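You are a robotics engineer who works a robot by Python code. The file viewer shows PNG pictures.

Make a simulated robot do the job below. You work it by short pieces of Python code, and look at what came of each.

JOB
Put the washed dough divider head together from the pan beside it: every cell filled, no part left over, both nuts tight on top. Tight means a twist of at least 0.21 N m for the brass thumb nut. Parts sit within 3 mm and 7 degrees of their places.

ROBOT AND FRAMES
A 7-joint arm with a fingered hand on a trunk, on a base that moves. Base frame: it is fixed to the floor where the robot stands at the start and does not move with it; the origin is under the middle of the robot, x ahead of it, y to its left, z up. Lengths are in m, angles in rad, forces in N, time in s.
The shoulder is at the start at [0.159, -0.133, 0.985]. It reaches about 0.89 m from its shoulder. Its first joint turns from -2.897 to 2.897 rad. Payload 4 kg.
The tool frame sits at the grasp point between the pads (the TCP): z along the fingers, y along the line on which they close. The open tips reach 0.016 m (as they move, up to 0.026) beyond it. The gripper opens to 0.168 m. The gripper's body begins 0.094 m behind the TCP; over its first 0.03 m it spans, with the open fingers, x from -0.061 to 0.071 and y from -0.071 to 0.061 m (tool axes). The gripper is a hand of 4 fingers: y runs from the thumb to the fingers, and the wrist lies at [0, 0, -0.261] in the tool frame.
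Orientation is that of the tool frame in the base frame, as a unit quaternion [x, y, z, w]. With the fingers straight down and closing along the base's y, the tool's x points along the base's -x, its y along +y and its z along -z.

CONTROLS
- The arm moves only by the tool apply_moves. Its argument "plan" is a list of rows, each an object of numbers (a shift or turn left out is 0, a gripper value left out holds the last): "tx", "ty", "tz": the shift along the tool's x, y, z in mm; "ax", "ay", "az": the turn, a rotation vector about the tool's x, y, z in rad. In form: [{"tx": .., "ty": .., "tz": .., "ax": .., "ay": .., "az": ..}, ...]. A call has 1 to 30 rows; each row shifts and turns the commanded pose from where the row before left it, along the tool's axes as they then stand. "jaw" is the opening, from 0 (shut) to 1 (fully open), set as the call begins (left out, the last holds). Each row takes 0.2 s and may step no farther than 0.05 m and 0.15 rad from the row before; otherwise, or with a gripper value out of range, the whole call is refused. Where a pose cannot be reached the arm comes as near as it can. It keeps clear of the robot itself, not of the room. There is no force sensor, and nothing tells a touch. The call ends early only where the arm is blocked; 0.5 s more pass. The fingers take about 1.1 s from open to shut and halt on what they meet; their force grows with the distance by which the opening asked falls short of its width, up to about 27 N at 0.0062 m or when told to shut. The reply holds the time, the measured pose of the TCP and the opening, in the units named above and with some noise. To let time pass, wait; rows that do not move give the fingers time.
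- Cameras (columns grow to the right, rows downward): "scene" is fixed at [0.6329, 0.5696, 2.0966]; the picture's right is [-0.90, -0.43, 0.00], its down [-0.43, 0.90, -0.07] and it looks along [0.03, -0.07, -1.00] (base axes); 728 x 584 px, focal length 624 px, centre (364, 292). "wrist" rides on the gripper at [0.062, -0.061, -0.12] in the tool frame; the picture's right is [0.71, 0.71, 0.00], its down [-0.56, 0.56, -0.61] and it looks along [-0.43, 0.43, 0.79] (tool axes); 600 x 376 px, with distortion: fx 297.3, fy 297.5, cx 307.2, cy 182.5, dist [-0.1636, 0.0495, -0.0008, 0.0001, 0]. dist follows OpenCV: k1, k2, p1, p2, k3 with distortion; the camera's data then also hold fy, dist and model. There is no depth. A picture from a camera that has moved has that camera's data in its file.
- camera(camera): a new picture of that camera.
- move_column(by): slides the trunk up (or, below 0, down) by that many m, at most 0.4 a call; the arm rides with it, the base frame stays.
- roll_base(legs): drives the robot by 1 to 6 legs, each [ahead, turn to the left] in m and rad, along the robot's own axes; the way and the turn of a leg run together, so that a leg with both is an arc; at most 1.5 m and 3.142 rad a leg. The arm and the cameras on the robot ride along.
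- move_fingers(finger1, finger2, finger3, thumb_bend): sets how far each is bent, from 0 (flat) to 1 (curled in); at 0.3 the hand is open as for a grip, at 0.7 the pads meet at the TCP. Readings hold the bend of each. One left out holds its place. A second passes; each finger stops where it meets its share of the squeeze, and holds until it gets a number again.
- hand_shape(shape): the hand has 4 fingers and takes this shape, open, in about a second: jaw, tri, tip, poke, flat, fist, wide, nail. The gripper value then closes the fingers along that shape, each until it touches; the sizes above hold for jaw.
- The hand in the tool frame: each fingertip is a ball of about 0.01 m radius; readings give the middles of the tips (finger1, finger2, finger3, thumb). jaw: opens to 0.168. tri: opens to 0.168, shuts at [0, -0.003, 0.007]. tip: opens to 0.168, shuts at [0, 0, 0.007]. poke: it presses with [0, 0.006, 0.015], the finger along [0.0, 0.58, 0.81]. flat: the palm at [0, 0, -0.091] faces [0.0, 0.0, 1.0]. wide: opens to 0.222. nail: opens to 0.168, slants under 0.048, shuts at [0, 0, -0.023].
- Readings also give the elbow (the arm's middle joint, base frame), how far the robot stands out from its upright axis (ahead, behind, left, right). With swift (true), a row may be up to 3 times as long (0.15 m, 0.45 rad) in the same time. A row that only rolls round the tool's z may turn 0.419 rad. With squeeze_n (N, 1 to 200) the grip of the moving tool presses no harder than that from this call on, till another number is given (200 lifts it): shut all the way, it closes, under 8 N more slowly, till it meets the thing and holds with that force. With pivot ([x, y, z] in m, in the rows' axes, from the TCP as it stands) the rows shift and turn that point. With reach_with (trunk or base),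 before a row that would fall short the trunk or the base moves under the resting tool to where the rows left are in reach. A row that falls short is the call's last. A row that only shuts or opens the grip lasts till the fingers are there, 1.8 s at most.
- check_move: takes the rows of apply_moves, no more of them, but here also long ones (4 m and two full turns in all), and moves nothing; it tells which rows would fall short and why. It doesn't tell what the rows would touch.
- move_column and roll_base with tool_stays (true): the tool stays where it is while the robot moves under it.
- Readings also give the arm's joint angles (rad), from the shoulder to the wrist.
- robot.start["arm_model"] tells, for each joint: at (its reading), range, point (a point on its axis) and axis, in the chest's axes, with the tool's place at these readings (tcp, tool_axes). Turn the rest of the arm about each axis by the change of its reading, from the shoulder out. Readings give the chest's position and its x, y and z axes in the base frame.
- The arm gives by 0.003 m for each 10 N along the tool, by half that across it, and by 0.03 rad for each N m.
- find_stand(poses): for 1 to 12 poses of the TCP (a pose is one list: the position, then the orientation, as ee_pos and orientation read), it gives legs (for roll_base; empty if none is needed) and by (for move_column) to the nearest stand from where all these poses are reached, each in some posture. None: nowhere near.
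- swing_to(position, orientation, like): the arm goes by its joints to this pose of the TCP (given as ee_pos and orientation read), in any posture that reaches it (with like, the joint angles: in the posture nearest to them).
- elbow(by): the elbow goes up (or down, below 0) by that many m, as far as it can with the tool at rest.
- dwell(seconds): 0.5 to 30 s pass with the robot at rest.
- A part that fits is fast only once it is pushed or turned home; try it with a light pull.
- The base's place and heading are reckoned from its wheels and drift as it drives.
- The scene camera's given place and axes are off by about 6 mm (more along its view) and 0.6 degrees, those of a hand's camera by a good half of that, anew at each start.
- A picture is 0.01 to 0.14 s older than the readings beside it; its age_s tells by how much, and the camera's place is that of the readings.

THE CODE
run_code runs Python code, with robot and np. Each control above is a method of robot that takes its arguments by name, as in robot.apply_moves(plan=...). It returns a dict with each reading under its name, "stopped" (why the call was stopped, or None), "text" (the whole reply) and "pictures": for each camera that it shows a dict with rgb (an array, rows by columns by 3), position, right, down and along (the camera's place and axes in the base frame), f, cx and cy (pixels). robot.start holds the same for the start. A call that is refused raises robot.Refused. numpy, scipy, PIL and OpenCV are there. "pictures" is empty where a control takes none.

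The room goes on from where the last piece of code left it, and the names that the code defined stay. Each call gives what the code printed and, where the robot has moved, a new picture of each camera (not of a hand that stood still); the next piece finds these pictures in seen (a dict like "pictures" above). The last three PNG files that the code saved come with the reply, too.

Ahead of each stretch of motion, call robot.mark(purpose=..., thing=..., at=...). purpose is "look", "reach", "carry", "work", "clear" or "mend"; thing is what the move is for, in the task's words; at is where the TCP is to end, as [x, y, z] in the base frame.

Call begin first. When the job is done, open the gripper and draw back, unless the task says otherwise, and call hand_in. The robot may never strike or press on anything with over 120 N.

Request:
begin()

```text
The code runs in /workdir/runs/start0.
time: 0.0
ee_pos: [0.3877, -0.0175, 1.1021]
orientation: [0.0, 1.0, 0.0, 0.0]
gripper_width: 0.1678
shape: jaw
bend: [0.3, 0.3, 0.3, 0.3]
fingertips: [[0.0926, -0.0007, 0.0065], [0.0001, 0.0931, 0.0076], [-0.0933, 0.0002, 0.0079], [-0.0001, -0.0933, 0.0073]]
joint angles: [0.93, -1.197, -0.197, 1.768, -0.74, 1.571, -0.562]
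elbow: [0.1454, -0.1348, 1.3301]
trunk travel left (down, up): [-0.549, 0.041]
robot x, y, heading: [0.0005, 0.0037, -0.001]
stands out: [0.492, 0.255, 0.267, 0.267]
chest position: [-0.0, -0.0001, 1.0647]
chest axes: [[1.0, 0.0, 0.0], [0.0, 1.0, 0.0], [0.0, 0.0, 1.0]]
at 0 s; pictures: scene, wrist
```

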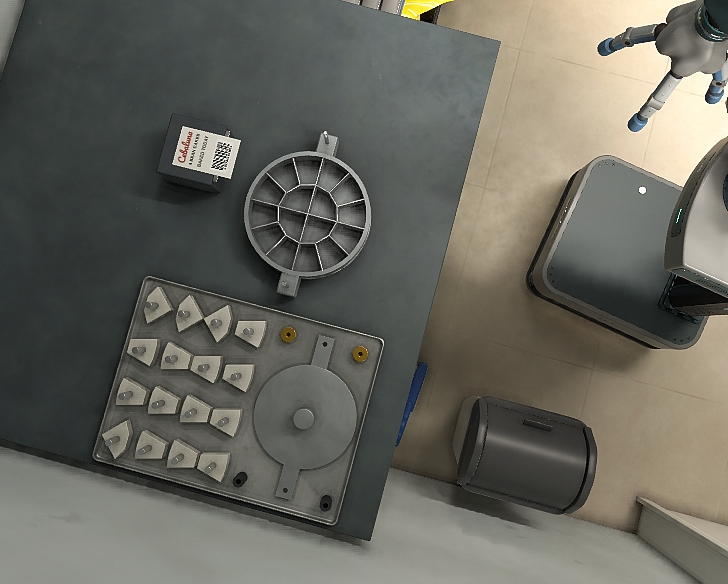

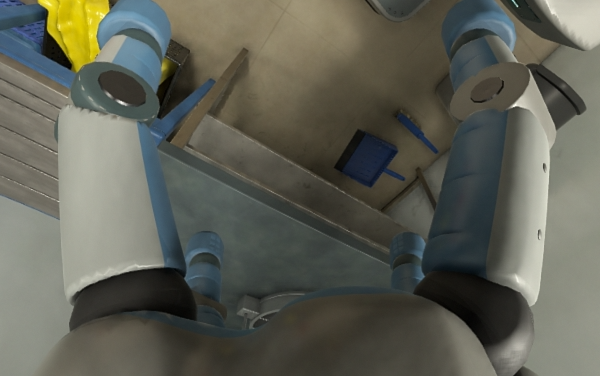

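```python
import numpy as np, cv2
from PIL import Image
s=robot.start
for k,v in s.items():
    if k!='pictures': print(k,v)
for k,p in s['pictures'].items():
    print(k,{a:b for a,b in p.items() if a!='rgb'})
img=s['pictures']['scene']['rgb']
def crop(img,x0,y0,x1,y1,sc,name):
    c=img[y0:y1,x0:x1]
    c=cv2.resize(c,None,fx=sc,fy=sc,interpolation=cv2.INTER_CUBIC)
    Image.fromarray(c).save(name)
crop(img,80,260,400,540,4,'pan.png')
crop(img,220,115,400,310,6,'head.png')
```

```text
stopped None
text time: 0.0
ee_pos: [0.3877, -0.0175, 1.1021]
orientation: [0.0, 1.0, 0.0, 0.0]
gripper_width: 0.1678
shape: jaw
bend: [0.3, 0.3, 0.3, 0.3]
fingertips: [[0.0926, -0.0007, 0.0065], [0.0001, 0.0931, 0.0076], [-0.0933, 0.0002, 0.0079], [-0.0001, -0.0933, 0.0073]]
joint angles: [0.93, -1.197, -0.197, 1.768, -0.74, 1.571, -0.562]
elbow: [0.1454, -0.1348, 1.3301]
trunk travel left (down, up): [-0.549, 0.041]
robot x, y, heading: [0.0005, 0.0037, -0.001]
stands out: [0.492, 0.255, 0.267, 0.267]
chest position: [-0.0, -0.0001, 1.0647]
chest axes: [[1.0, 0.0, 0.0], [0.0, 1.0, 0.0], [0.0, 0.0, 1.0]]
time 0.0
ee_pos [0.3877, -0.0175, 1.1021]
orientation [0.0, 1.0, 0.0, 0.0]
gripper_width 0.1678
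shape jaw
bend [0.3, 0.3, 0.3, 0.3]
fingertips [[0.0926, -0.0007, 0.0065], [0.0001, 0.0931, 0.0076], [-0.0933, 0.0002, 0.0079], [-0.0001, -0.0933, 0.0073]]
joint angles [0.93, -1.197, -0.197, 1.768, -0.74, 1.571, -0.562]
elbow [0.1454, -0.1348, 1.3301]
trunk travel left (down, up) [-0.549, 0.041]
robot x, y, heading [0.0005, 0.0037, -0.001]
stands out [0.492, 0.255, 0.267, 0.267]
chest position [-0.0, -0.0001, 1.0647]
chest axes [[1.0, 0.0, 0.0], [0.0, 1.0, 0.0], [0.0, 0.0, 1.0]]
arm_model {'at': [0.93009, -1.19747, -0.19757, 1.76784, -0.74089, 1.57115, -0.56252], 'range': [[-2.86234, 2.86234], [-2.35619, 2.35619], [-1.46608, 2.05949], [0.03491, 2.56563], [-1.46608, 1.46608], [-2.00713, 2.00713], [-3.00197, 3.00197]], 'point': [[0.06, 0.0, -0.1597], [0.1592, -0.1331, -0.0797], [0.1592, -0.1331, 0.0001], [0.1436, -0.1374, 0.2643], [0.3476, -0.0815, 0.3003], [0.3875, -0.0181, 0.3004], [0.3875, -0.0181, 0.2304]], 'axis': [[0.0, 0.0, -1.0], [0.0, 0.0, -1.0], [-0.2642, 0.9645, 0.0], [-0.2642, 0.9645, 0.0], [0.0004, 0.0001, -1.0], [-0.8459, 0.5334, -0.0003], [0.0002, -0.0002, -1.0]], 'slides': [False, False, False, False, False, False, False], 'tcp': [0.3876, -0.0182, 0.0396], 'tool_axes': [[-1.0, 0.0001, -0.0002], [0.0001, 1.0, -0.0002], [0.0002, -0.0002, -1.0]]}
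scene {'position': array([0.6329, 0.5696, 2.0966]), 'right': array([-0.9028, -0.4301,  0.    ]), 'down': array([-0.4289,  0.9003, -0.0747]), 'along': array([ 0.0321, -0.0675, -0.9972]), 'f': 623.5, 'cx': 364.0, 'cy': 292.0, 'age_s': 0.104}
wrist {'position': array([ 0.3272, -0.0788,  1.224 ]), 'right': array([-7.071e-01,  7.072e-01,  7.000e-04]), 'down': array([0.5576, 0.557 , 0.6153]), 'along': array([ 0.4347,  0.4356, -0.7882]), 'f': 297.3, 'cx': 307.2, 'cy': 182.5, 'fy': 297.5, 'dist': array([-1.636e-01,  4.950e-02, -8.000e-04,  1.000e-04,  0.000e+00]), 'model': 'radial', 'age_s': 0.098}
at 0 s; pictures: pan.png, head.png
```

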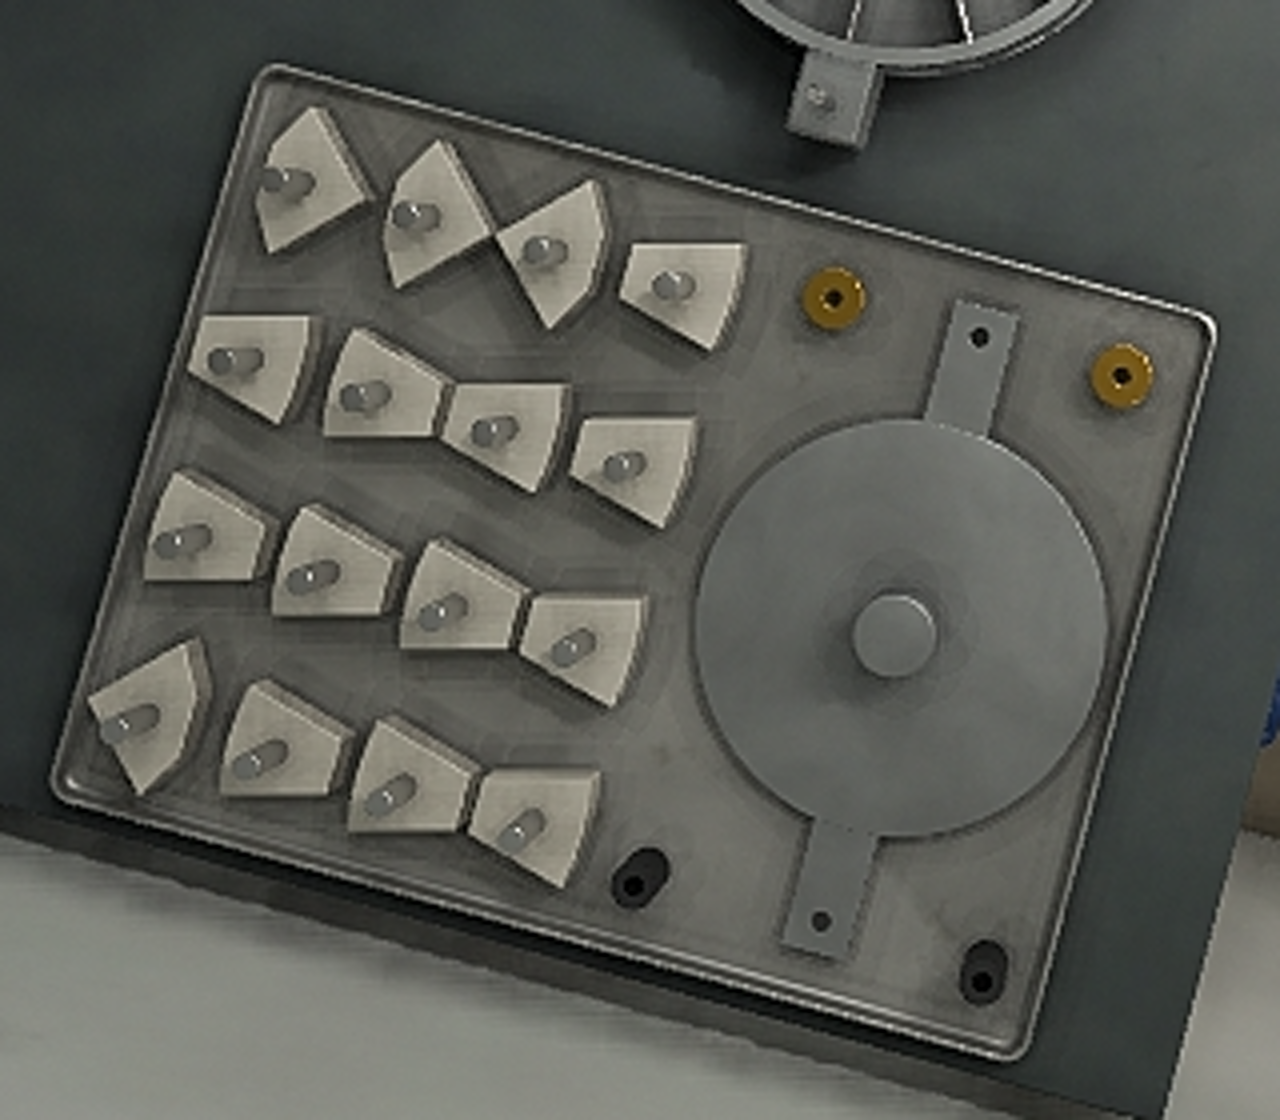

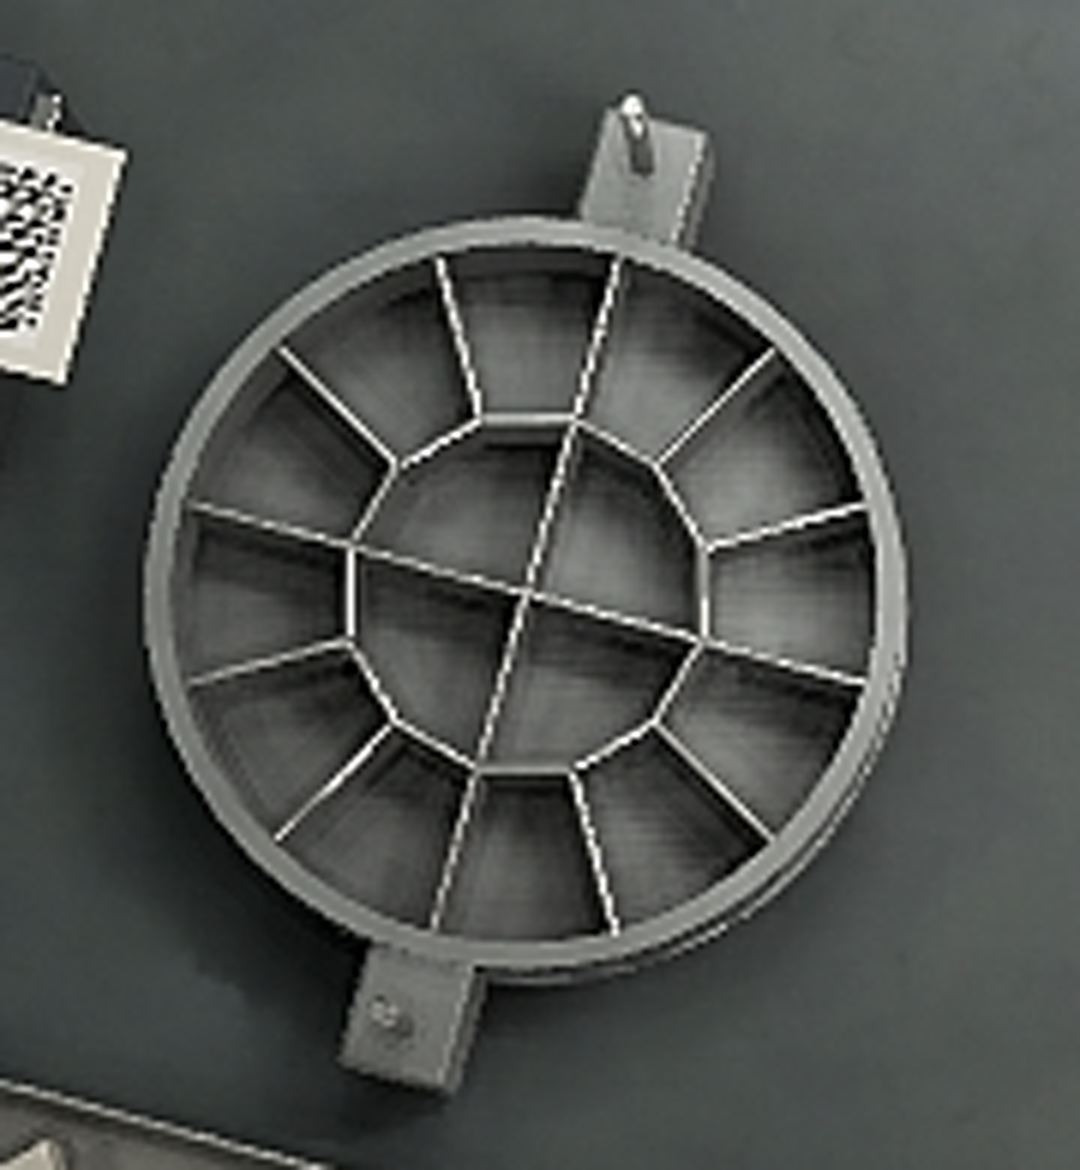

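```python
from scipy.spatial.transform import Rotation as Rot
def grab(cam,n=8):
    ps=[robot.camera(camera=cam) for _ in range(n)]
    p=dict(ps[-1]['pictures'][cam])
    p['rgb']=np.mean([q['pictures'][cam]['rgb'].astype(np.float32) for q in ps],0)
    p['all']=ps
    return p
S0=grab('scene',12); W0=grab('wrist',8)
print(S0['all'][0].keys()); print(S0['all'][-1]['text'])
def crop(img,x0,y0,x1,y1,sc,name,gain=1.0,gamma=1.0):
    c=np.asarray(img[y0:y1,x0:x1],np.float32)
    c=cv2.resize(c,None,fx=sc,fy=sc,interpolation=cv2.INTER_CUBIC)
    c=255*np.clip(c*gain/255,0,1)**gamma
    Image.fromarray(c.astype(np.uint8)).save(name)
crop(S0['rgb'],0,0,728,584,2,'s.png')
crop(W0['rgb'],0,0,600,376,2.5,'w.png',gamma=0.8)
crop(W0['rgb'],180,270,340,350,8,'w2.png',gamma=0.8)
```

```text
dict_keys(['stopped', 'text', 'taken', 'pictures'])
taken
at 0 s; pictures: s.png, w.png, w2.png
```

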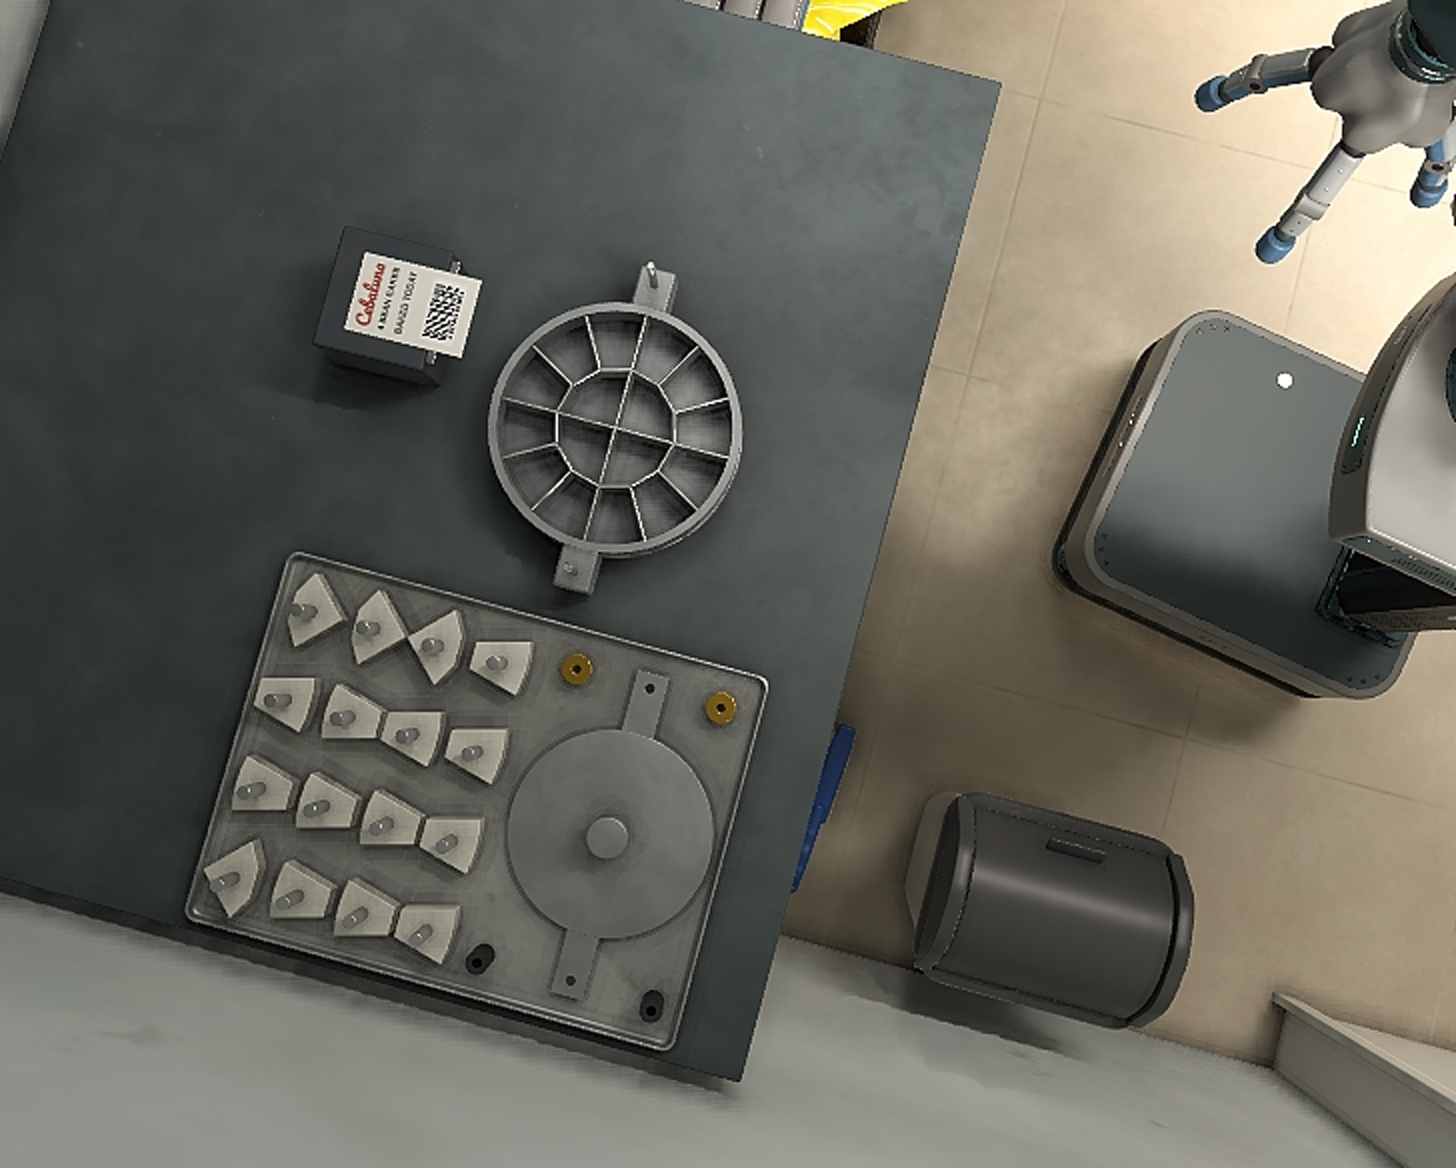

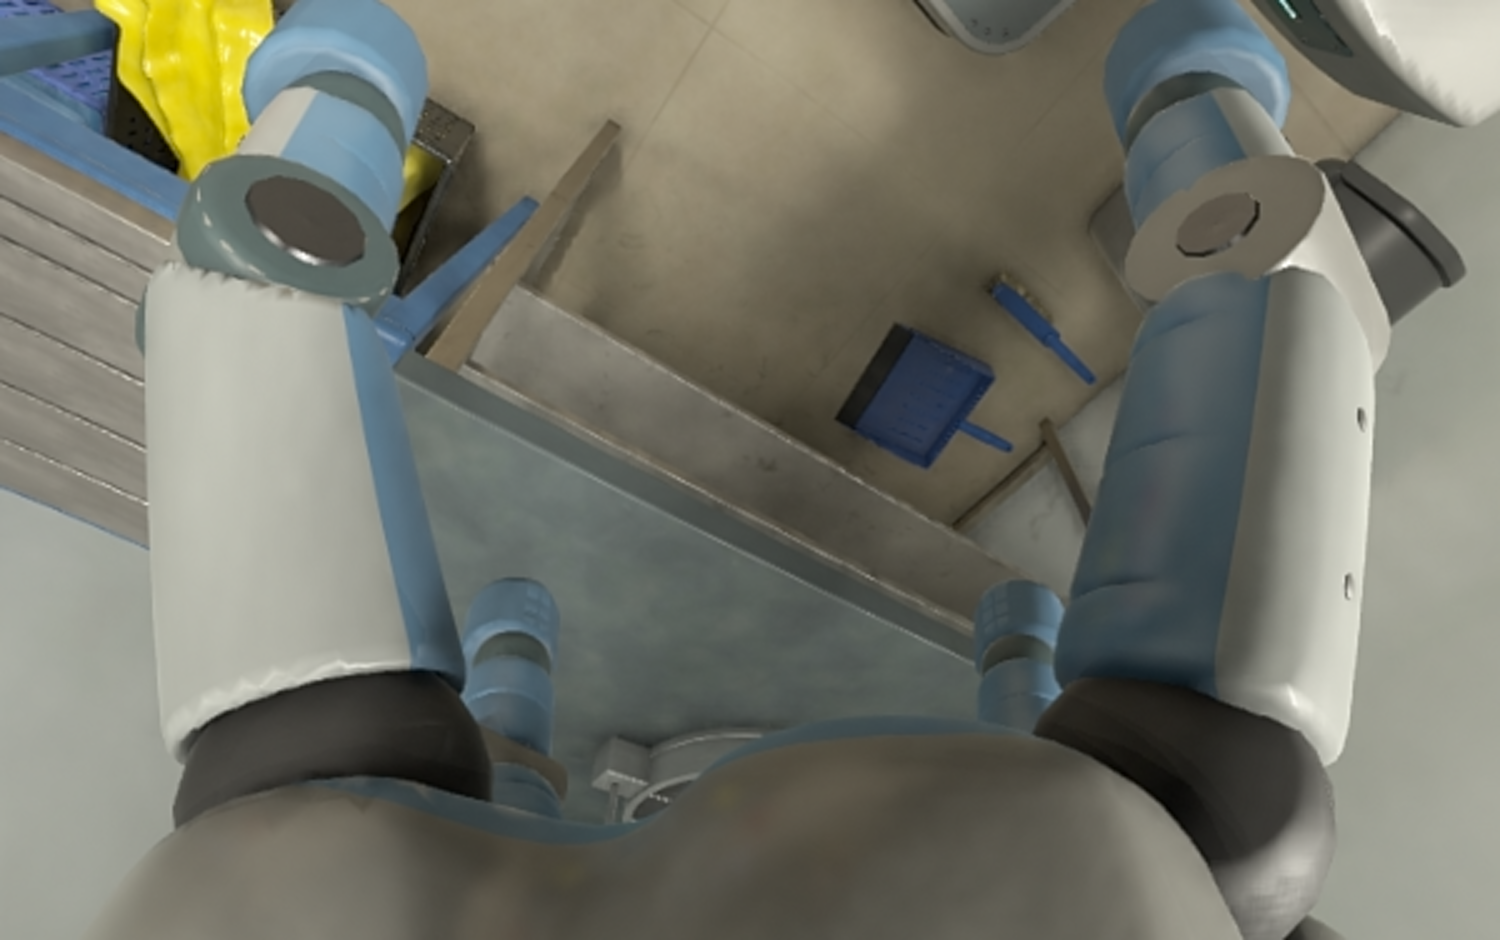

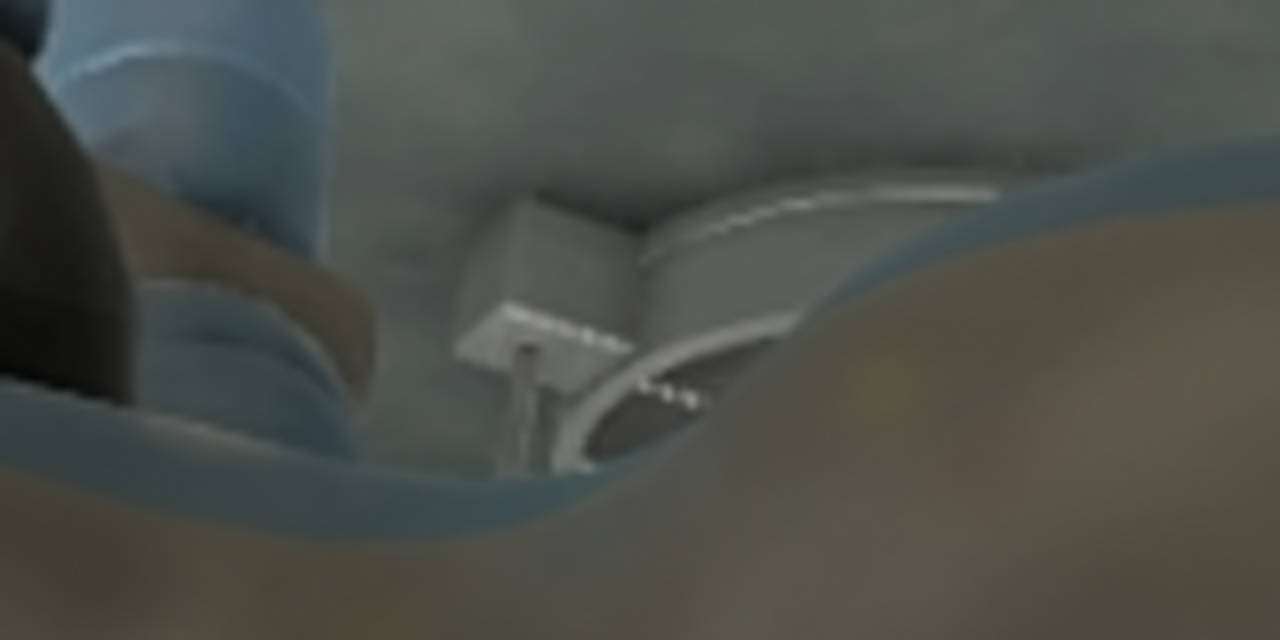

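```python
def camR(p): return np.array([p['right'],p['down'],p['along']]).T
def ray(p,uv):
    uv=np.atleast_2d(np.asarray(uv,float))
    K=np.array([[p['f'],0,p['cx']],[0,p.get('fy',p['f']),p['cy']],[0,0,1]])
    d=np.asarray(p.get('dist',np.zeros(5)),float)
    n=cv2.undistortPointsIter(uv.reshape(-1,1,2),K,d,None,None,(3,50,1e-9)).reshape(-1,2)
    v=np.c_[n,np.ones(len(n))]@camR(p).T
    return v/np.linalg.norm(v,axis=1,keepdims=True)
def proj(p,X):
    X=np.atleast_2d(X); c=(X-p['position'])@camR(p)
    x=c[:,0]/c[:,2]; y=c[:,1]/c[:,2]
    k1,k2,p1,p2,k3=p.get('dist',np.zeros(5))
    r2=x*x+y*y; g=1+k1*r2+k2*r2*r2+k3*r2**3
    xd=x*g+2*p1*x*y+p2*(r2+2*x*x); yd=y*g+p1*(r2+2*y*y)+2*p2*x*y
    return np.c_[p['f']*xd+p['cx'],p.get('fy',p['f'])*yd+p['cy']]
def onz(p,uv,z):
    v=ray(p,uv); t=(z-p['position'][2])/v[:,2]
    return p['position']+v*t[:,None]
def tri(obs):
    A=np.zeros((3,3));b=np.zeros(3)
    for p,uv in obs:
        v=ray(p,uv)[0]; M=np.eye(3)-np.outer(v,v); A+=M;b+=M@p['position']
    X=np.linalg.solve(A,b)
    return X,[np.round(proj(p,X)[0]-uv,1) for p,uv in obs]
np.set_printoptions(precision=4,suppress=True,linewidth=150)
print('corner',tri([(S0,(500.5,41.5)),(W0,(157.5,149))]))
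print('lug corner',tri([(S0,(220+706/6,115+133/6)),(W0,(180+508/8,270+302/8))]))
print('lug corner2',tri([(S0,(220+610/6,115+107/6)),(W0,(180+452/8,270+352/8))]))
print('stud base',tri([(S0,(220+643/6,115+168/6)),(W0,(180+528/8,270+347/8))]))
for z in (0.75,0.8,0.85,0.9):
    print(z,onz(S0,[(500.5,41.5),(371,540),(308,214),(147,277),(384,338),(335,525),(93,458),(304,418)],z))
```

```text
corner (array([ 0.6377, -0.0857,  0.8712]), [array([0.2, 4.1]), array([-5.6,  0.4])])
lug corner (array([0.8454, 0.2404, 0.905 ]), [array([0.6, 1.9]), array([-1.8,  0.4])])
lug corner2 (array([0.8776, 0.2458, 0.9062]), [array([0.5, 1.6]), array([-1.4,  0.3])])
stud base (array([0.8595, 0.259 , 0.9057]), [array([0.4, 1.4]), array([-1.2,  0.3])])
0.75 [[ 0.6423 -0.1591  0.75  ]
 [ 0.438   0.9443  0.75  ]
 [ 0.8603  0.3767  0.75  ]
 [ 1.1153  0.6515  0.75  ]
 [ 0.5946  0.5496  0.75  ]
 [ 0.5197  0.9492  0.75  ]
 [ 1.0437  1.0451  0.75  ]
 [ 0.6759  0.7769  0.75  ]]
0.8 [[ 0.642  -0.132   0.8   ]
 [ 0.4452  0.9304  0.8   ]
 [ 0.8519  0.3839  0.8   ]
 [ 1.0974  0.6484  0.8   ]
 [ 0.596   0.5504  0.8   ]
 [ 0.5239  0.9351  0.8   ]
 [ 1.0285  1.0274  0.8   ]
 [ 0.6743  0.7692  0.8   ]]
0.85 [[ 0.6416 -0.105   0.85  ]
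 [ 0.4525  0.9165  0.85  ]
 [ 0.8434  0.391   0.85  ]
 [ 1.0795  0.6454  0.85  ]
 [ 0.5975  0.5511  0.85  ]
 [ 0.5281  0.921   0.85  ]
 [ 1.0132  1.0098  0.85  ]
 [ 0.6727  0.7615  0.85  ]]
0.9 [[ 0.6413 -0.0779  0.9   ]
 [ 0.4597  0.9026  0.9   ]
 [ 0.835   0.3982  0.9   ]
 [ 1.0616  0.6424  0.9   ]
 [ 0.5989  0.5518  0.9   ]
 [ 0.5323  0.9069  0.9   ]
 [ 0.998   0.9921  0.9   ]
 [ 0.6711  0.7538  0.9   ]]
at 0 s; pictures: none, as the robot has not moved
```

```python
ZT=0.865
c0,c1=onz(S0,[(500.5,41.5),(371,540)],ZT)
ev=(c1-c0)/np.linalg.norm(c1-c0); eu=np.array([ev[1],-ev[0],0]); print(c0,c1,eu,np.degrees(np.arctan2(eu[1],eu[0])))
def T(X): 
    X=np.atleast_2d(X); return np.c_[(X-c0)@eu,(X-c0)@ev,X[:,2]]
print('robot',T(np.array([0,0,0.])))
print('wall floor',T(onz(S0,[(392,468),(637,534)],0)))
stem_px=[(148.5,305),(182,314),(215,323),(247,331.5),(135,350),(168.5,359),(201.5,368),(234.5,377),(122,395.5),(155.5,405),(188,414),(221,423.5),(109,442),(142,451),(175.5,460),(208,469)]
print('stems',T(onz(S0,stem_px,0.93)))
print('head, lid, nuts, spacers',T(onz(S0,[(308,214),(304,418),(288.5,334.5),(360.5,354),(238,481),(325.5,505)],0.90)))
for z in (0,0.2,0.4,0.6,0.7):
    print('bin',z,T(onz(S0,[(465,397),(452,440),(458,484),(480,397),(590,428),(597,470),(568,513)],z))[:,:2].round(3).tolist())
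for z in (0,0.1,0.2,0.3):
    print('base',z,onz(S0,[(600,157),(575,170),(527,280),(545,295),(680,348)],z)[:,:2].round(3).tolist())
print('leg foot',T(onz(W0,[(245,49),(418,168),(383,211)],0)))
for z in (0.1,0.2,0.3):
    print('shelf',z,T(onz(W0,[(207,114),(300,168),(380,211)],z)))
print('dustpan',T(onz(W0,[(358,129),(335,168),(372,187),(404,179),(398,110),(437,153)],0.02)))
crop(S0['rgb'],380,340,728,584,4,'s.png',gamma=0.7)
crop(S0['rgb'],500,0,728,380,4,'s2.png',gamma=0.7)
```

```text
[ 0.6415 -0.0968  0.865 ] [0.4546 0.9123 0.865 ] [0.9833 0.1821 0.    ] 10.491237313096375
robot [[-0.6132  0.212   0.    ]]
wall floor [[-0.0866  1.0442  0.    ]
 [-0.9164  1.042   0.    ]]
stems [[0.5191 0.7004 0.93  ]
 [0.4538 0.7003 0.93  ]
 [0.3895 0.7005 0.93  ]
 [0.3274 0.7003 0.93  ]
 [0.5196 0.7874 0.93  ]
 [0.4546 0.7873 0.93  ]
 [0.3907 0.7874 0.93  ]
 [0.3268 0.7875 0.93  ]
 [0.5189 0.8742 0.93  ]
 [0.454  0.8748 0.93  ]
 [0.3913 0.8751 0.93  ]
 [0.3276 0.876  0.93  ]
 [0.5178 0.9617 0.93  ]
 [0.4544 0.9617 0.93  ]
 [0.3902 0.9613 0.93  ]
 [0.328  0.9615 0.93  ]]
head, lid, nuts, spacers [[0.2804 0.4515 0.9   ]
 [0.184  0.831  0.9   ]
 [0.2546 0.6864 0.9   ]
 [0.1118 0.6867 0.9   ]
 [0.2728 0.9761 0.9   ]
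 [0.1022 0.9761 0.9   ]]
bin 0 [[-0.262, 0.757], [-0.255, 0.905], [-0.31, 1.038], [-0.31, 0.744], [-0.688, 0.748], [-0.742, 0.875], [-0.682, 1.035]]
bin 0.2 [[-0.226, 0.747], [-0.22, 0.881], [-0.27, 1.002], [-0.27, 0.736], [-0.612, 0.74], [-0.661, 0.855], [-0.606, 0.999]]
bin 0.4 [[-0.191, 0.738], [-0.185, 0.857], [-0.229, 0.965], [-0.23, 0.727], [-0.535, 0.731], [-0.579, 0.834], [-0.53, 0.963]]
bin 0.6 [[-0.155, 0.728], [-0.15, 0.834], [-0.189, 0.929], [-0.189, 0.719], [-0.459, 0.722], [-0.497, 0.813], [-0.455, 0.927]]
bin 0.7 [[-0.137, 0.723], [-0.132, 0.822], [-0.169, 0.911], [-0.169, 0.715], [-0.421, 0.718], [-0.457, 0.802], [-0.417, 0.909]]
base 0 [[0.17, -0.339], [0.229, -0.261], [0.221, 0.154], [0.145, 0.174], [-0.336, 0.142]]
base 0.1 [[0.192, -0.296], [0.248, -0.221], [0.241, 0.174], [0.168, 0.193], [-0.29, 0.163]]
base 0.2 [[0.214, -0.252], [0.267, -0.182], [0.26, 0.194], [0.192, 0.212], [-0.244, 0.183]]
base 0.3 [[0.236, -0.209], [0.286, -0.142], [0.28, 0.214], [0.215, 0.231], [-0.197, 0.203]]
leg foot [[0.0661 0.0311 0.    ]
 [0.0805 1.0339 0.    ]
 [0.4061 1.0921 0.    ]]
shelf 0.1 [[0.3553 0.0247 0.1   ]
 [0.3657 0.4973 0.1   ]
 [0.3569 0.9956 0.1   ]]
shelf 0.2 [[0.2965 0.0291 0.2   ]
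 [0.3059 0.4597 0.2   ]
 [0.2979 0.9137 0.2   ]]
shelf 0.3 [[0.2377 0.0336 0.3   ]
 [0.2462 0.4222 0.3   ]
 [0.239  0.8318 0.3   ]]
dustpan [[ 0.0837  0.6241  0.02  ]
 [ 0.3152  0.6704  0.02  ]
 [ 0.3007  0.9054  0.02  ]
 [ 0.1656  1.0089  0.02  ]
 [-0.092   0.7089  0.02  ]
 [-0.0445  1.0307  0.02  ]]
at 0 s; pictures: s.png, s2.png
```

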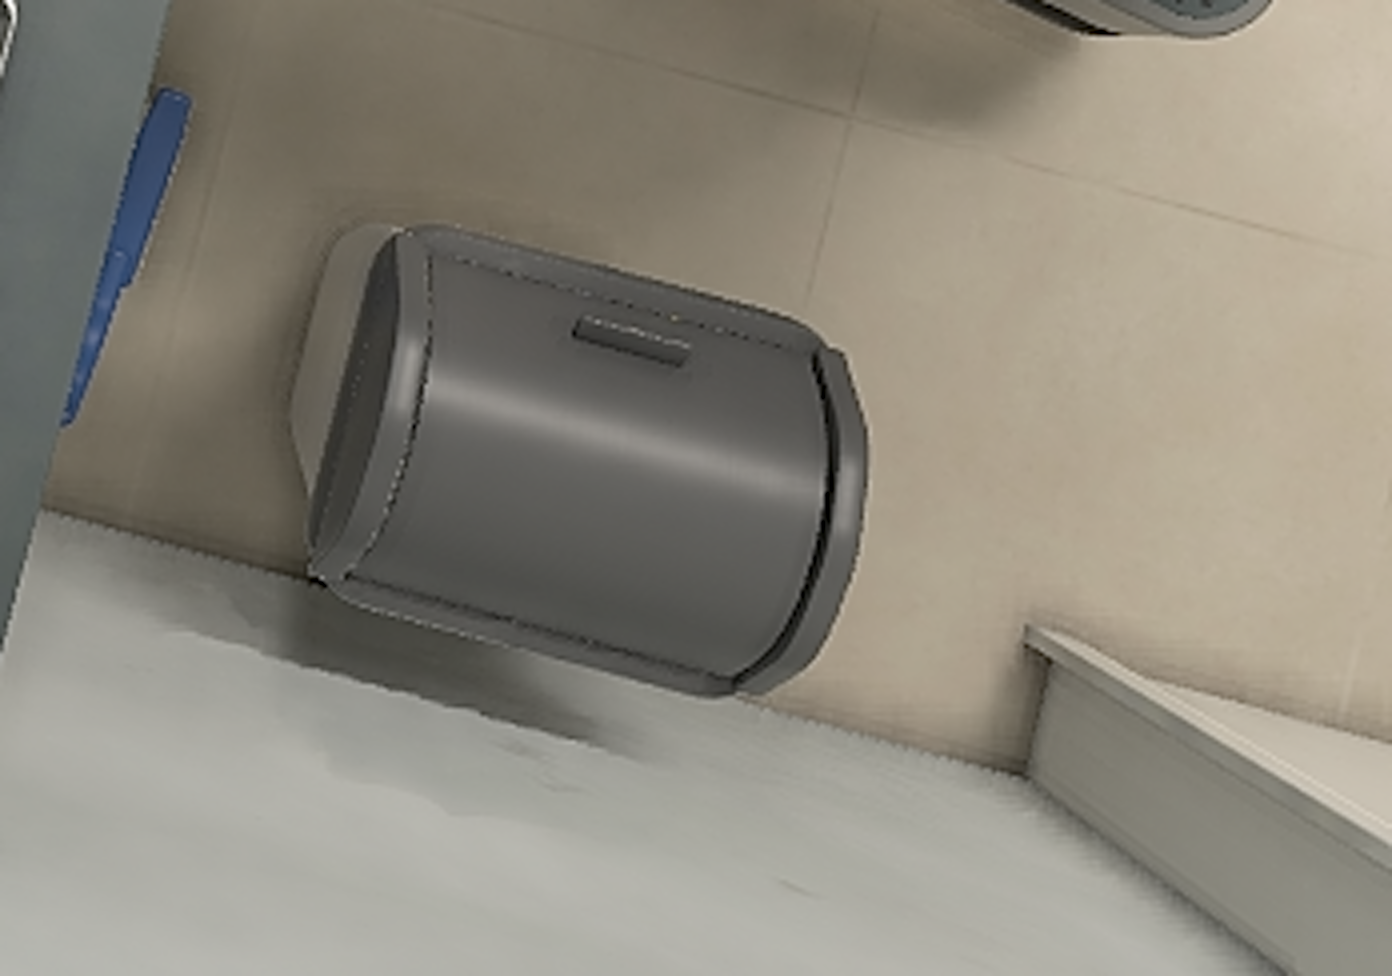

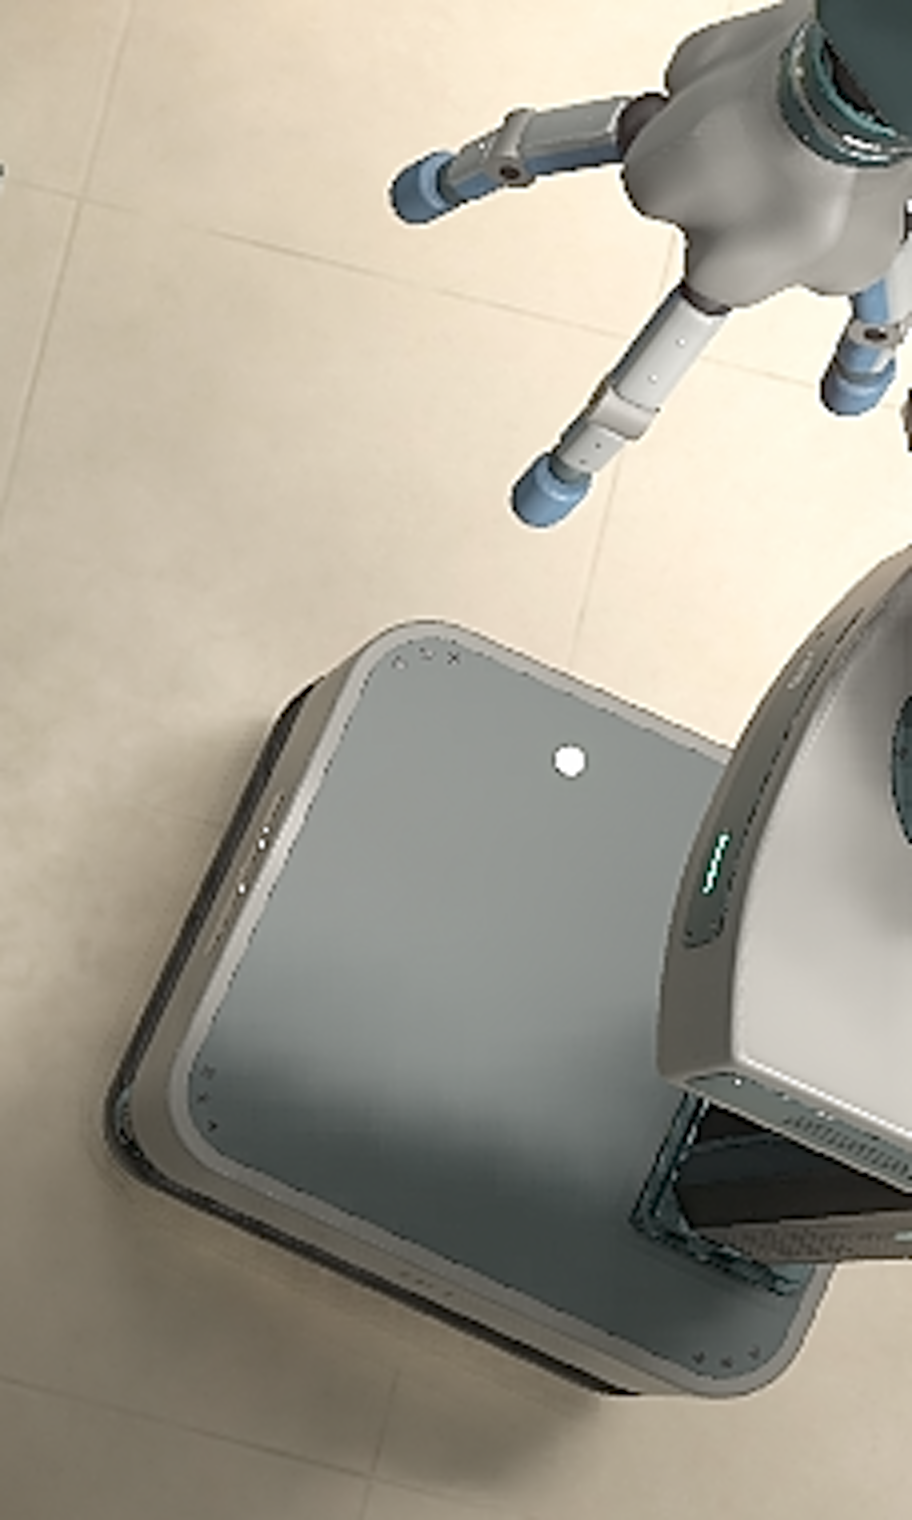

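```python
P=onz(S0,stem_px,0.93); H=onz(S0,[(308,214)],0.92)[0]
def pose(p,z=None): 
    p=list(map(float,p)); 
    if z: p[2]=z
    return p+[0,1,0,0]
for name,ps in [('corner',[pose(P[12])]),('far0',[pose(P[0])]),('head',[pose(H)]),('all',[pose(P[12]),pose(P[0]),pose(P[15]),pose(H,1.0),pose(H)])]:
    try:
        r=robot.find_stand(poses=ps); print(name,r)
    except Exception as e: print(name,'ERR',e)
```

```text
corner {'stopped': None, 'text': 'legs: None\nby: None', 'legs': None, 'by': None, 'pictures': {}}
far0 {'stopped': None, 'text': 'legs: [[0.0, 0.588], [0.5408, 0.0], [0.0, 0.983]]\nby: -0.1', 'legs': [[0.0, 0.588], [0.5408, 0.0], [0.0, 0.983]], 'by': -0.1, 'pictures': {}}
head {'stopped': None, 'text': 'legs: [[0.0, 0.785], [0.4243, 0.0], [0.0, -0.785]]\nby: 0.0', 'legs': [[0.0, 0.785], [0.4243, 0.0], [0.0, -0.785]], 'by': 0.0, 'pictures': {}}
all {'stopped': None, 'text': 'legs: None\nby: None', 'legs': None, 'by': None, 'pictures': {}}
at 0 s; pictures: scene, wrist
```

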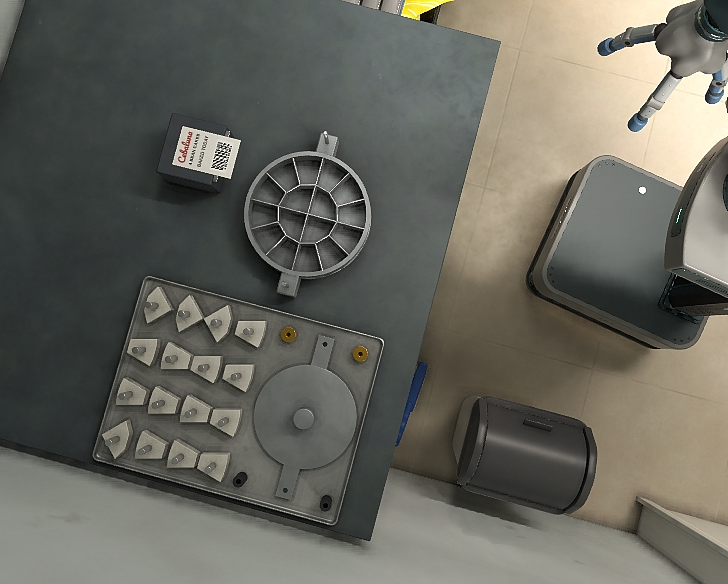

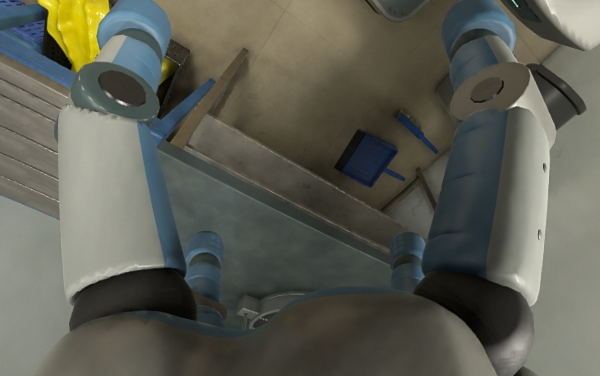

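```python
import time
print(np.array([q['pictures']['wrist']['position'] for q in W0['all']]))
print(np.array([q['pictures']['wrist']['right'] for q in W0['all']]))
print('display',tri([(S0,(679,215.5)),(W0,(516,3))]))
crop(W0['rgb'],340,0,600,200,5,'w.png',gamma=0.7)
AM=s['arm_model']
A_pt=np.array(AM['point']);A_ax=np.array(AM['axis']);A_ax/=np.linalg.norm(A_ax,axis=1,keepdims=True);A_q0=np.array(AM['at']);A_rng=np.array(AM['range'])
def fk(q,full=False):
    R=np.eye(3);t=np.zeros(3);pts=[]
    for i in range(7):
        pts.append(R@A_pt[i]+t)
        Ri=Rot.from_rotvec(A_ax[i]*(q[i]-A_q0[i])).as_matrix()
        t=t+R@(A_pt[i]-Ri@A_pt[i]); R=R@Ri
    p=R@np.array(AM['tcp'])+t; Rt=R@np.array(AM['tool_axes']).T
    return (p,Rt,np.array(pts)) if full else (p,Rt)
for q4 in (0.035,0.1,0.2,0.3,0.5):
    p,R,pts=fk([0,0,1.3,q4,0,1.5,0],True); print(q4,np.linalg.norm(pts[5]-pts[2]),pts[5],p)
```

```text
[[ 0.3272 -0.0788  1.224 ]
 [ 0.3272 -0.0788  1.224 ]
 [ 0.3272 -0.0788  1.224 ]
 [ 0.3272 -0.0788  1.224 ]
 [ 0.3272 -0.0788  1.224 ]
 [ 0.3272 -0.0788  1.224 ]
 [ 0.3272 -0.0788  1.224 ]
 [ 0.3272 -0.0788  1.224 ]]
[[-0.7071  0.7072  0.0007]
 [-0.7071  0.7072  0.0007]
 [-0.7071  0.7072  0.0007]
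 [-0.7071  0.7072  0.0007]
 [-0.7071  0.7072  0.0007]
 [-0.7071  0.7072  0.0007]
 [-0.7071  0.7072  0.0007]
 [-0.7071  0.7072  0.0007]]
display (array([0.1849, 0.0898, 0.8955]), [array([-1.7, -0.5]), array([ 3.4, -2.1])])
0.035 0.5498614569836262 [0.7584 0.     0.1374] [ 0.8371 -0.     -0.1112]
0.1 0.5515979084766272 [0.7645 0.     0.1197] [ 0.8268 -0.     -0.1336]
0.2 0.5531335154231253 [0.7715 0.     0.0917] [ 0.8082 -0.     -0.1665]
0.3 0.5532891840947739 [0.7757 0.     0.0631] [ 0.7864 -0.     -0.1974]
0.5 0.549462611149987 [0.7754 0.     0.0055] [ 0.7342 -0.     -0.252 ]
at 0 s; pictures: w.png
```

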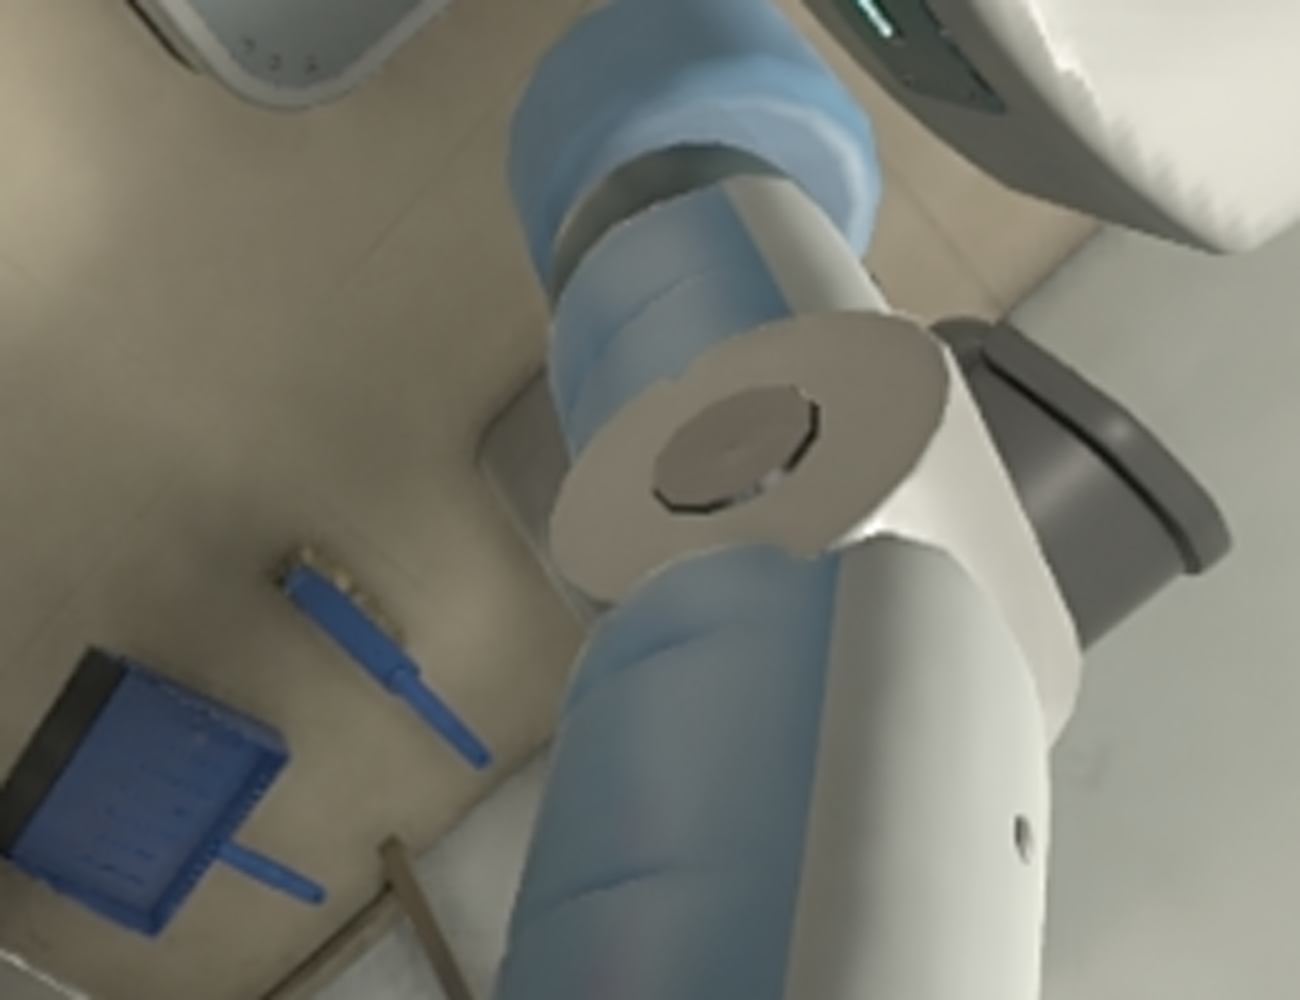

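```python
print('chest top corner',tri([(S0,(683.5,265)),(W0,(587,50))]))
print('chest bottom corner',tri([(S0,(665.5,268)),(W0,(542,37))]))
print('display end top',tri([(S0,(500+718/4,942/4)),(W0,(340+1003/5,110/5))]))
print('base dots',tri([(S0,(500+205/4,1100/4)),(W0,(340+275/5,64/5))]))
X,_=tri([(S0,(380+865/4,340+440/4)),(W0,(340+1110/5,400/5))]);print('bin top',T(X),_)
X,_=tri([(S0,(380+835/4,340+348/4)),(W0,(340+975/5,322/5))]);print('bin rim',T(X),_)
X,_=tri([(S0,(380+745/4,340+692/4)),(W0,(340+1228/5,540/5))]);print('bin rim2',T(X),_)
print('bin floor',T(onz(W0,[(340+478/5,445/5),(340+545/5,368/5),(340+590/5,622/5)],0)))
X,_=tri([(S0,(380+175/4,340+92/4)),(W0,(340+290/5,575/5))]);print('brush',T(X),_)
X,_=tri([(S0,(380+68/4,340+422/4)),(W0,(340+487/5,763/5))]);print('brush end',T(X),_)
print(onz(S0,[(500+105/4,1115/4),(500+130/4,1175/4),(500+620/4,1392/4),(500+290/4,705/4)],0.06))
```

```text
chest top corner (array([0.1474, 0.1814, 0.9126]), [array([-2.7, -0.6]), array([ 5.8, -2.9])])
chest bottom corner (array([0.1494, 0.1794, 0.8426]), [array([-2.8, -0.8]), array([ 4.7, -2.5])])
display end top (array([0.1702, 0.1262, 0.8964]), [array([-2.5, -0.7]), array([ 4.8, -2.8])])
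base dots (array([0.2255, 0.1723, 0.31  ]), [array([-0.2, -0.2]), array([ 0.3, -0.1])])
bin top [[-0.5239  0.7758  0.4893]] [array([-1.9, -0.8]), array([ 2.1, -0.9])]
bin rim [[-0.5159  0.7271  0.4223]] [array([-2.4, -1.1]), array([ 2.5, -1.2])]
bin rim2 [[-0.5216  0.9571  0.4491]] [array([5.2, 2.2]), array([-5.1,  2.2])]
bin floor [[-0.2606  0.786   0.    ]
 [-0.344   0.7821  0.    ]
 [-0.2093  1.0081  0.    ]]
brush [[-0.0905  0.6819  0.1017]] [array([-0. , -0.1]), array([0.1, 0. ])]
brush end [[-0.0708  0.9501  0.1226]] [array([-0.4, -0.4]), array([ 0.4, -0.1])]
[[ 0.2366  0.1634  0.06  ]
 [ 0.1978  0.1996  0.06  ]
 [-0.2349  0.1895  0.06  ]
 [ 0.239  -0.2142  0.06  ]]
at 0 s; pictures: none, as the robot has not moved
```

```python
R0=Rot.from_quat(s['orientation']).as_matrix()
tips=np.array(s['ee_pos'])+np.array(s['fingertips'])@R0.T
print(proj(S0,tips))
im=cv2.resize(S0['rgb'][0:160,570:728],None,fx=6,fy=6,interpolation=cv2.INTER_CUBIC).clip(0,255).astype(np.uint8).copy()
for u,v in proj(S0,tips): cv2.circle(im,(int((u-570+.5)*6),int((v+.5)*6)),37,(255,0,0),1)
Image.fromarray(im).save('s.png')
from scipy.optimize import minimize
def drive(legs,st):
    u,v,h=st; out=[(u,v,h)]
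    for l,a in legs:
        for i in range(30):
            u+=l/30*np.cos(h+a/60); v+=l/30*np.sin(h+a/60); h+=a/30; out.append((u,v,h))
    return np.array(out)
obs=np.r_[[(u,0.735) for u in np.linspace(-0.53,-0.24,20)],[(-0.11,0.672),(-0.07,0.672),(-0.11,0.75),(0.08,0.61),(0.066,0.05)]]
def clr(path,hx=0.267,hy=0.267,r=0.0,cx=0.012):
    m=9
    for u,v,h in path:
        d=obs-[u,v]; x=d@[np.cos(h),np.sin(h)]-cx; y=d@[-np.sin(h),np.cos(h)]
        qx=np.abs(x)-hx+r;qy=np.abs(y)-hy+r
        m=min(m,(np.hypot(np.maximum(qx,0),np.maximum(qy,0))+np.minimum(np.maximum(qx,qy),0)-r).min())
    return m
st=(-0.613,0.212,np.radians(-10.5))
from scipy.optimize import least_squares
for vt in (0.39,0.405):
  for l3 in (0,0.06,0.12,0.18):
    for l1 in (0.0,0.1,0.2):
        f=lambda x: drive([(l1,x[0]),(x[1],x[2]),(l3,0)],st)[-1]-[-0.212,vt,0]
        x=least_squares(f,[1,0.3,-0.8]).x; p=drive([(l1,x[0]),(x[1],x[2]),(l3,0)],st)
        print(vt,l3,l1,x.round(3),'box %.3f real %.3f cyl %.3f'%(clr(p),clr(p,hy=0.222,r=0.06),clr(p,r=0.267)))
```

```text
[[702.6219 104.0818]
 [628.0147 130.9589]
 [598.8289  57.897 ]
 [672.9779  31.9075]]
0.39 0 0.0 [ 1.019  0.452 -0.836] box -0.020 real 0.033 cyl 0.029
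0.39 0 0.1 [ 1.059  0.355 -0.875] box -0.021 real 0.027 cyl 0.029
0.39 0 0.2 [ 1.098  0.258 -0.915] box -0.028 real 0.018 cyl 0.029
0.39 0.06 0.0 [ 1.145  0.4   -0.962] box -0.011 real 0.033 cyl 0.029
0.39 0.06 0.1 [ 1.19   0.303 -1.007] box -0.020 real 0.033 cyl 0.029
0.39 0.06 0.2 [ 1.235  0.207 -1.051] box -0.021 real 0.025 cyl 0.029
0.39 0.12 0.0 [ 1.313  0.351 -1.129] box -0.003 real 0.033 cyl 0.029
0.39 0.12 0.1 [ 1.363  0.255 -1.18 ] box -0.004 real 0.033 cyl 0.029
0.39 0.12 0.2 [ 1.414  0.159 -1.23 ] box -0.008 real 0.033 cyl 0.029
0.39 0.18 0.0 [ 1.539  0.307 -1.356] box 0.005 real 0.033 cyl 0.029
0.39 0.18 0.1 [ 1.597  0.211 -1.414] box -0.003 real 0.033 cyl 0.029
0.39 0.18 0.2 [ 1.654  0.116 -1.471] box -0.014 real 0.033 cyl 0.029
0.405 0 0.0 [ 1.08   0.46  -0.897] box -0.031 real 0.017 cyl 0.015
0.405 0 0.1 [ 1.119  0.364 -0.936] box -0.037 real 0.011 cyl 0.015
0.405 0 0.2 [ 1.158  0.267 -0.975] box -0.041 real 0.003 cyl 0.015
0.405 0.06 0.0 [ 1.213  0.41  -1.03 ] box -0.028 real 0.023 cyl 0.015
0.405 0.06 0.1 [ 1.257  0.313 -1.074] box -0.029 real 0.018 cyl 0.015
0.405 0.06 0.2 [ 1.3    0.217 -1.117] box -0.034 real 0.011 cyl 0.015
0.405 0.12 0.0 [ 1.387  0.362 -1.204] box -0.012 real 0.025 cyl 0.015
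0.405 0.12 0.1 [ 1.436  0.267 -1.253] box -0.018 real 0.025 cyl 0.015
0.405 0.12 0.2 [ 1.485  0.171 -1.301] box -0.021 real 0.025 cyl 0.015
0.405 0.18 0.0 [ 1.619  0.32  -1.436] box -0.006 real 0.025 cyl 0.015
0.405 0.18 0.1 [ 1.674  0.225 -1.491] box -0.015 real 0.025 cyl 0.015
0.405 0.18 0.2 [ 1.729  0.13  -1.546] box -0.022 real 0.025 cyl 0.015
at 0 s; pictures: s.png
```

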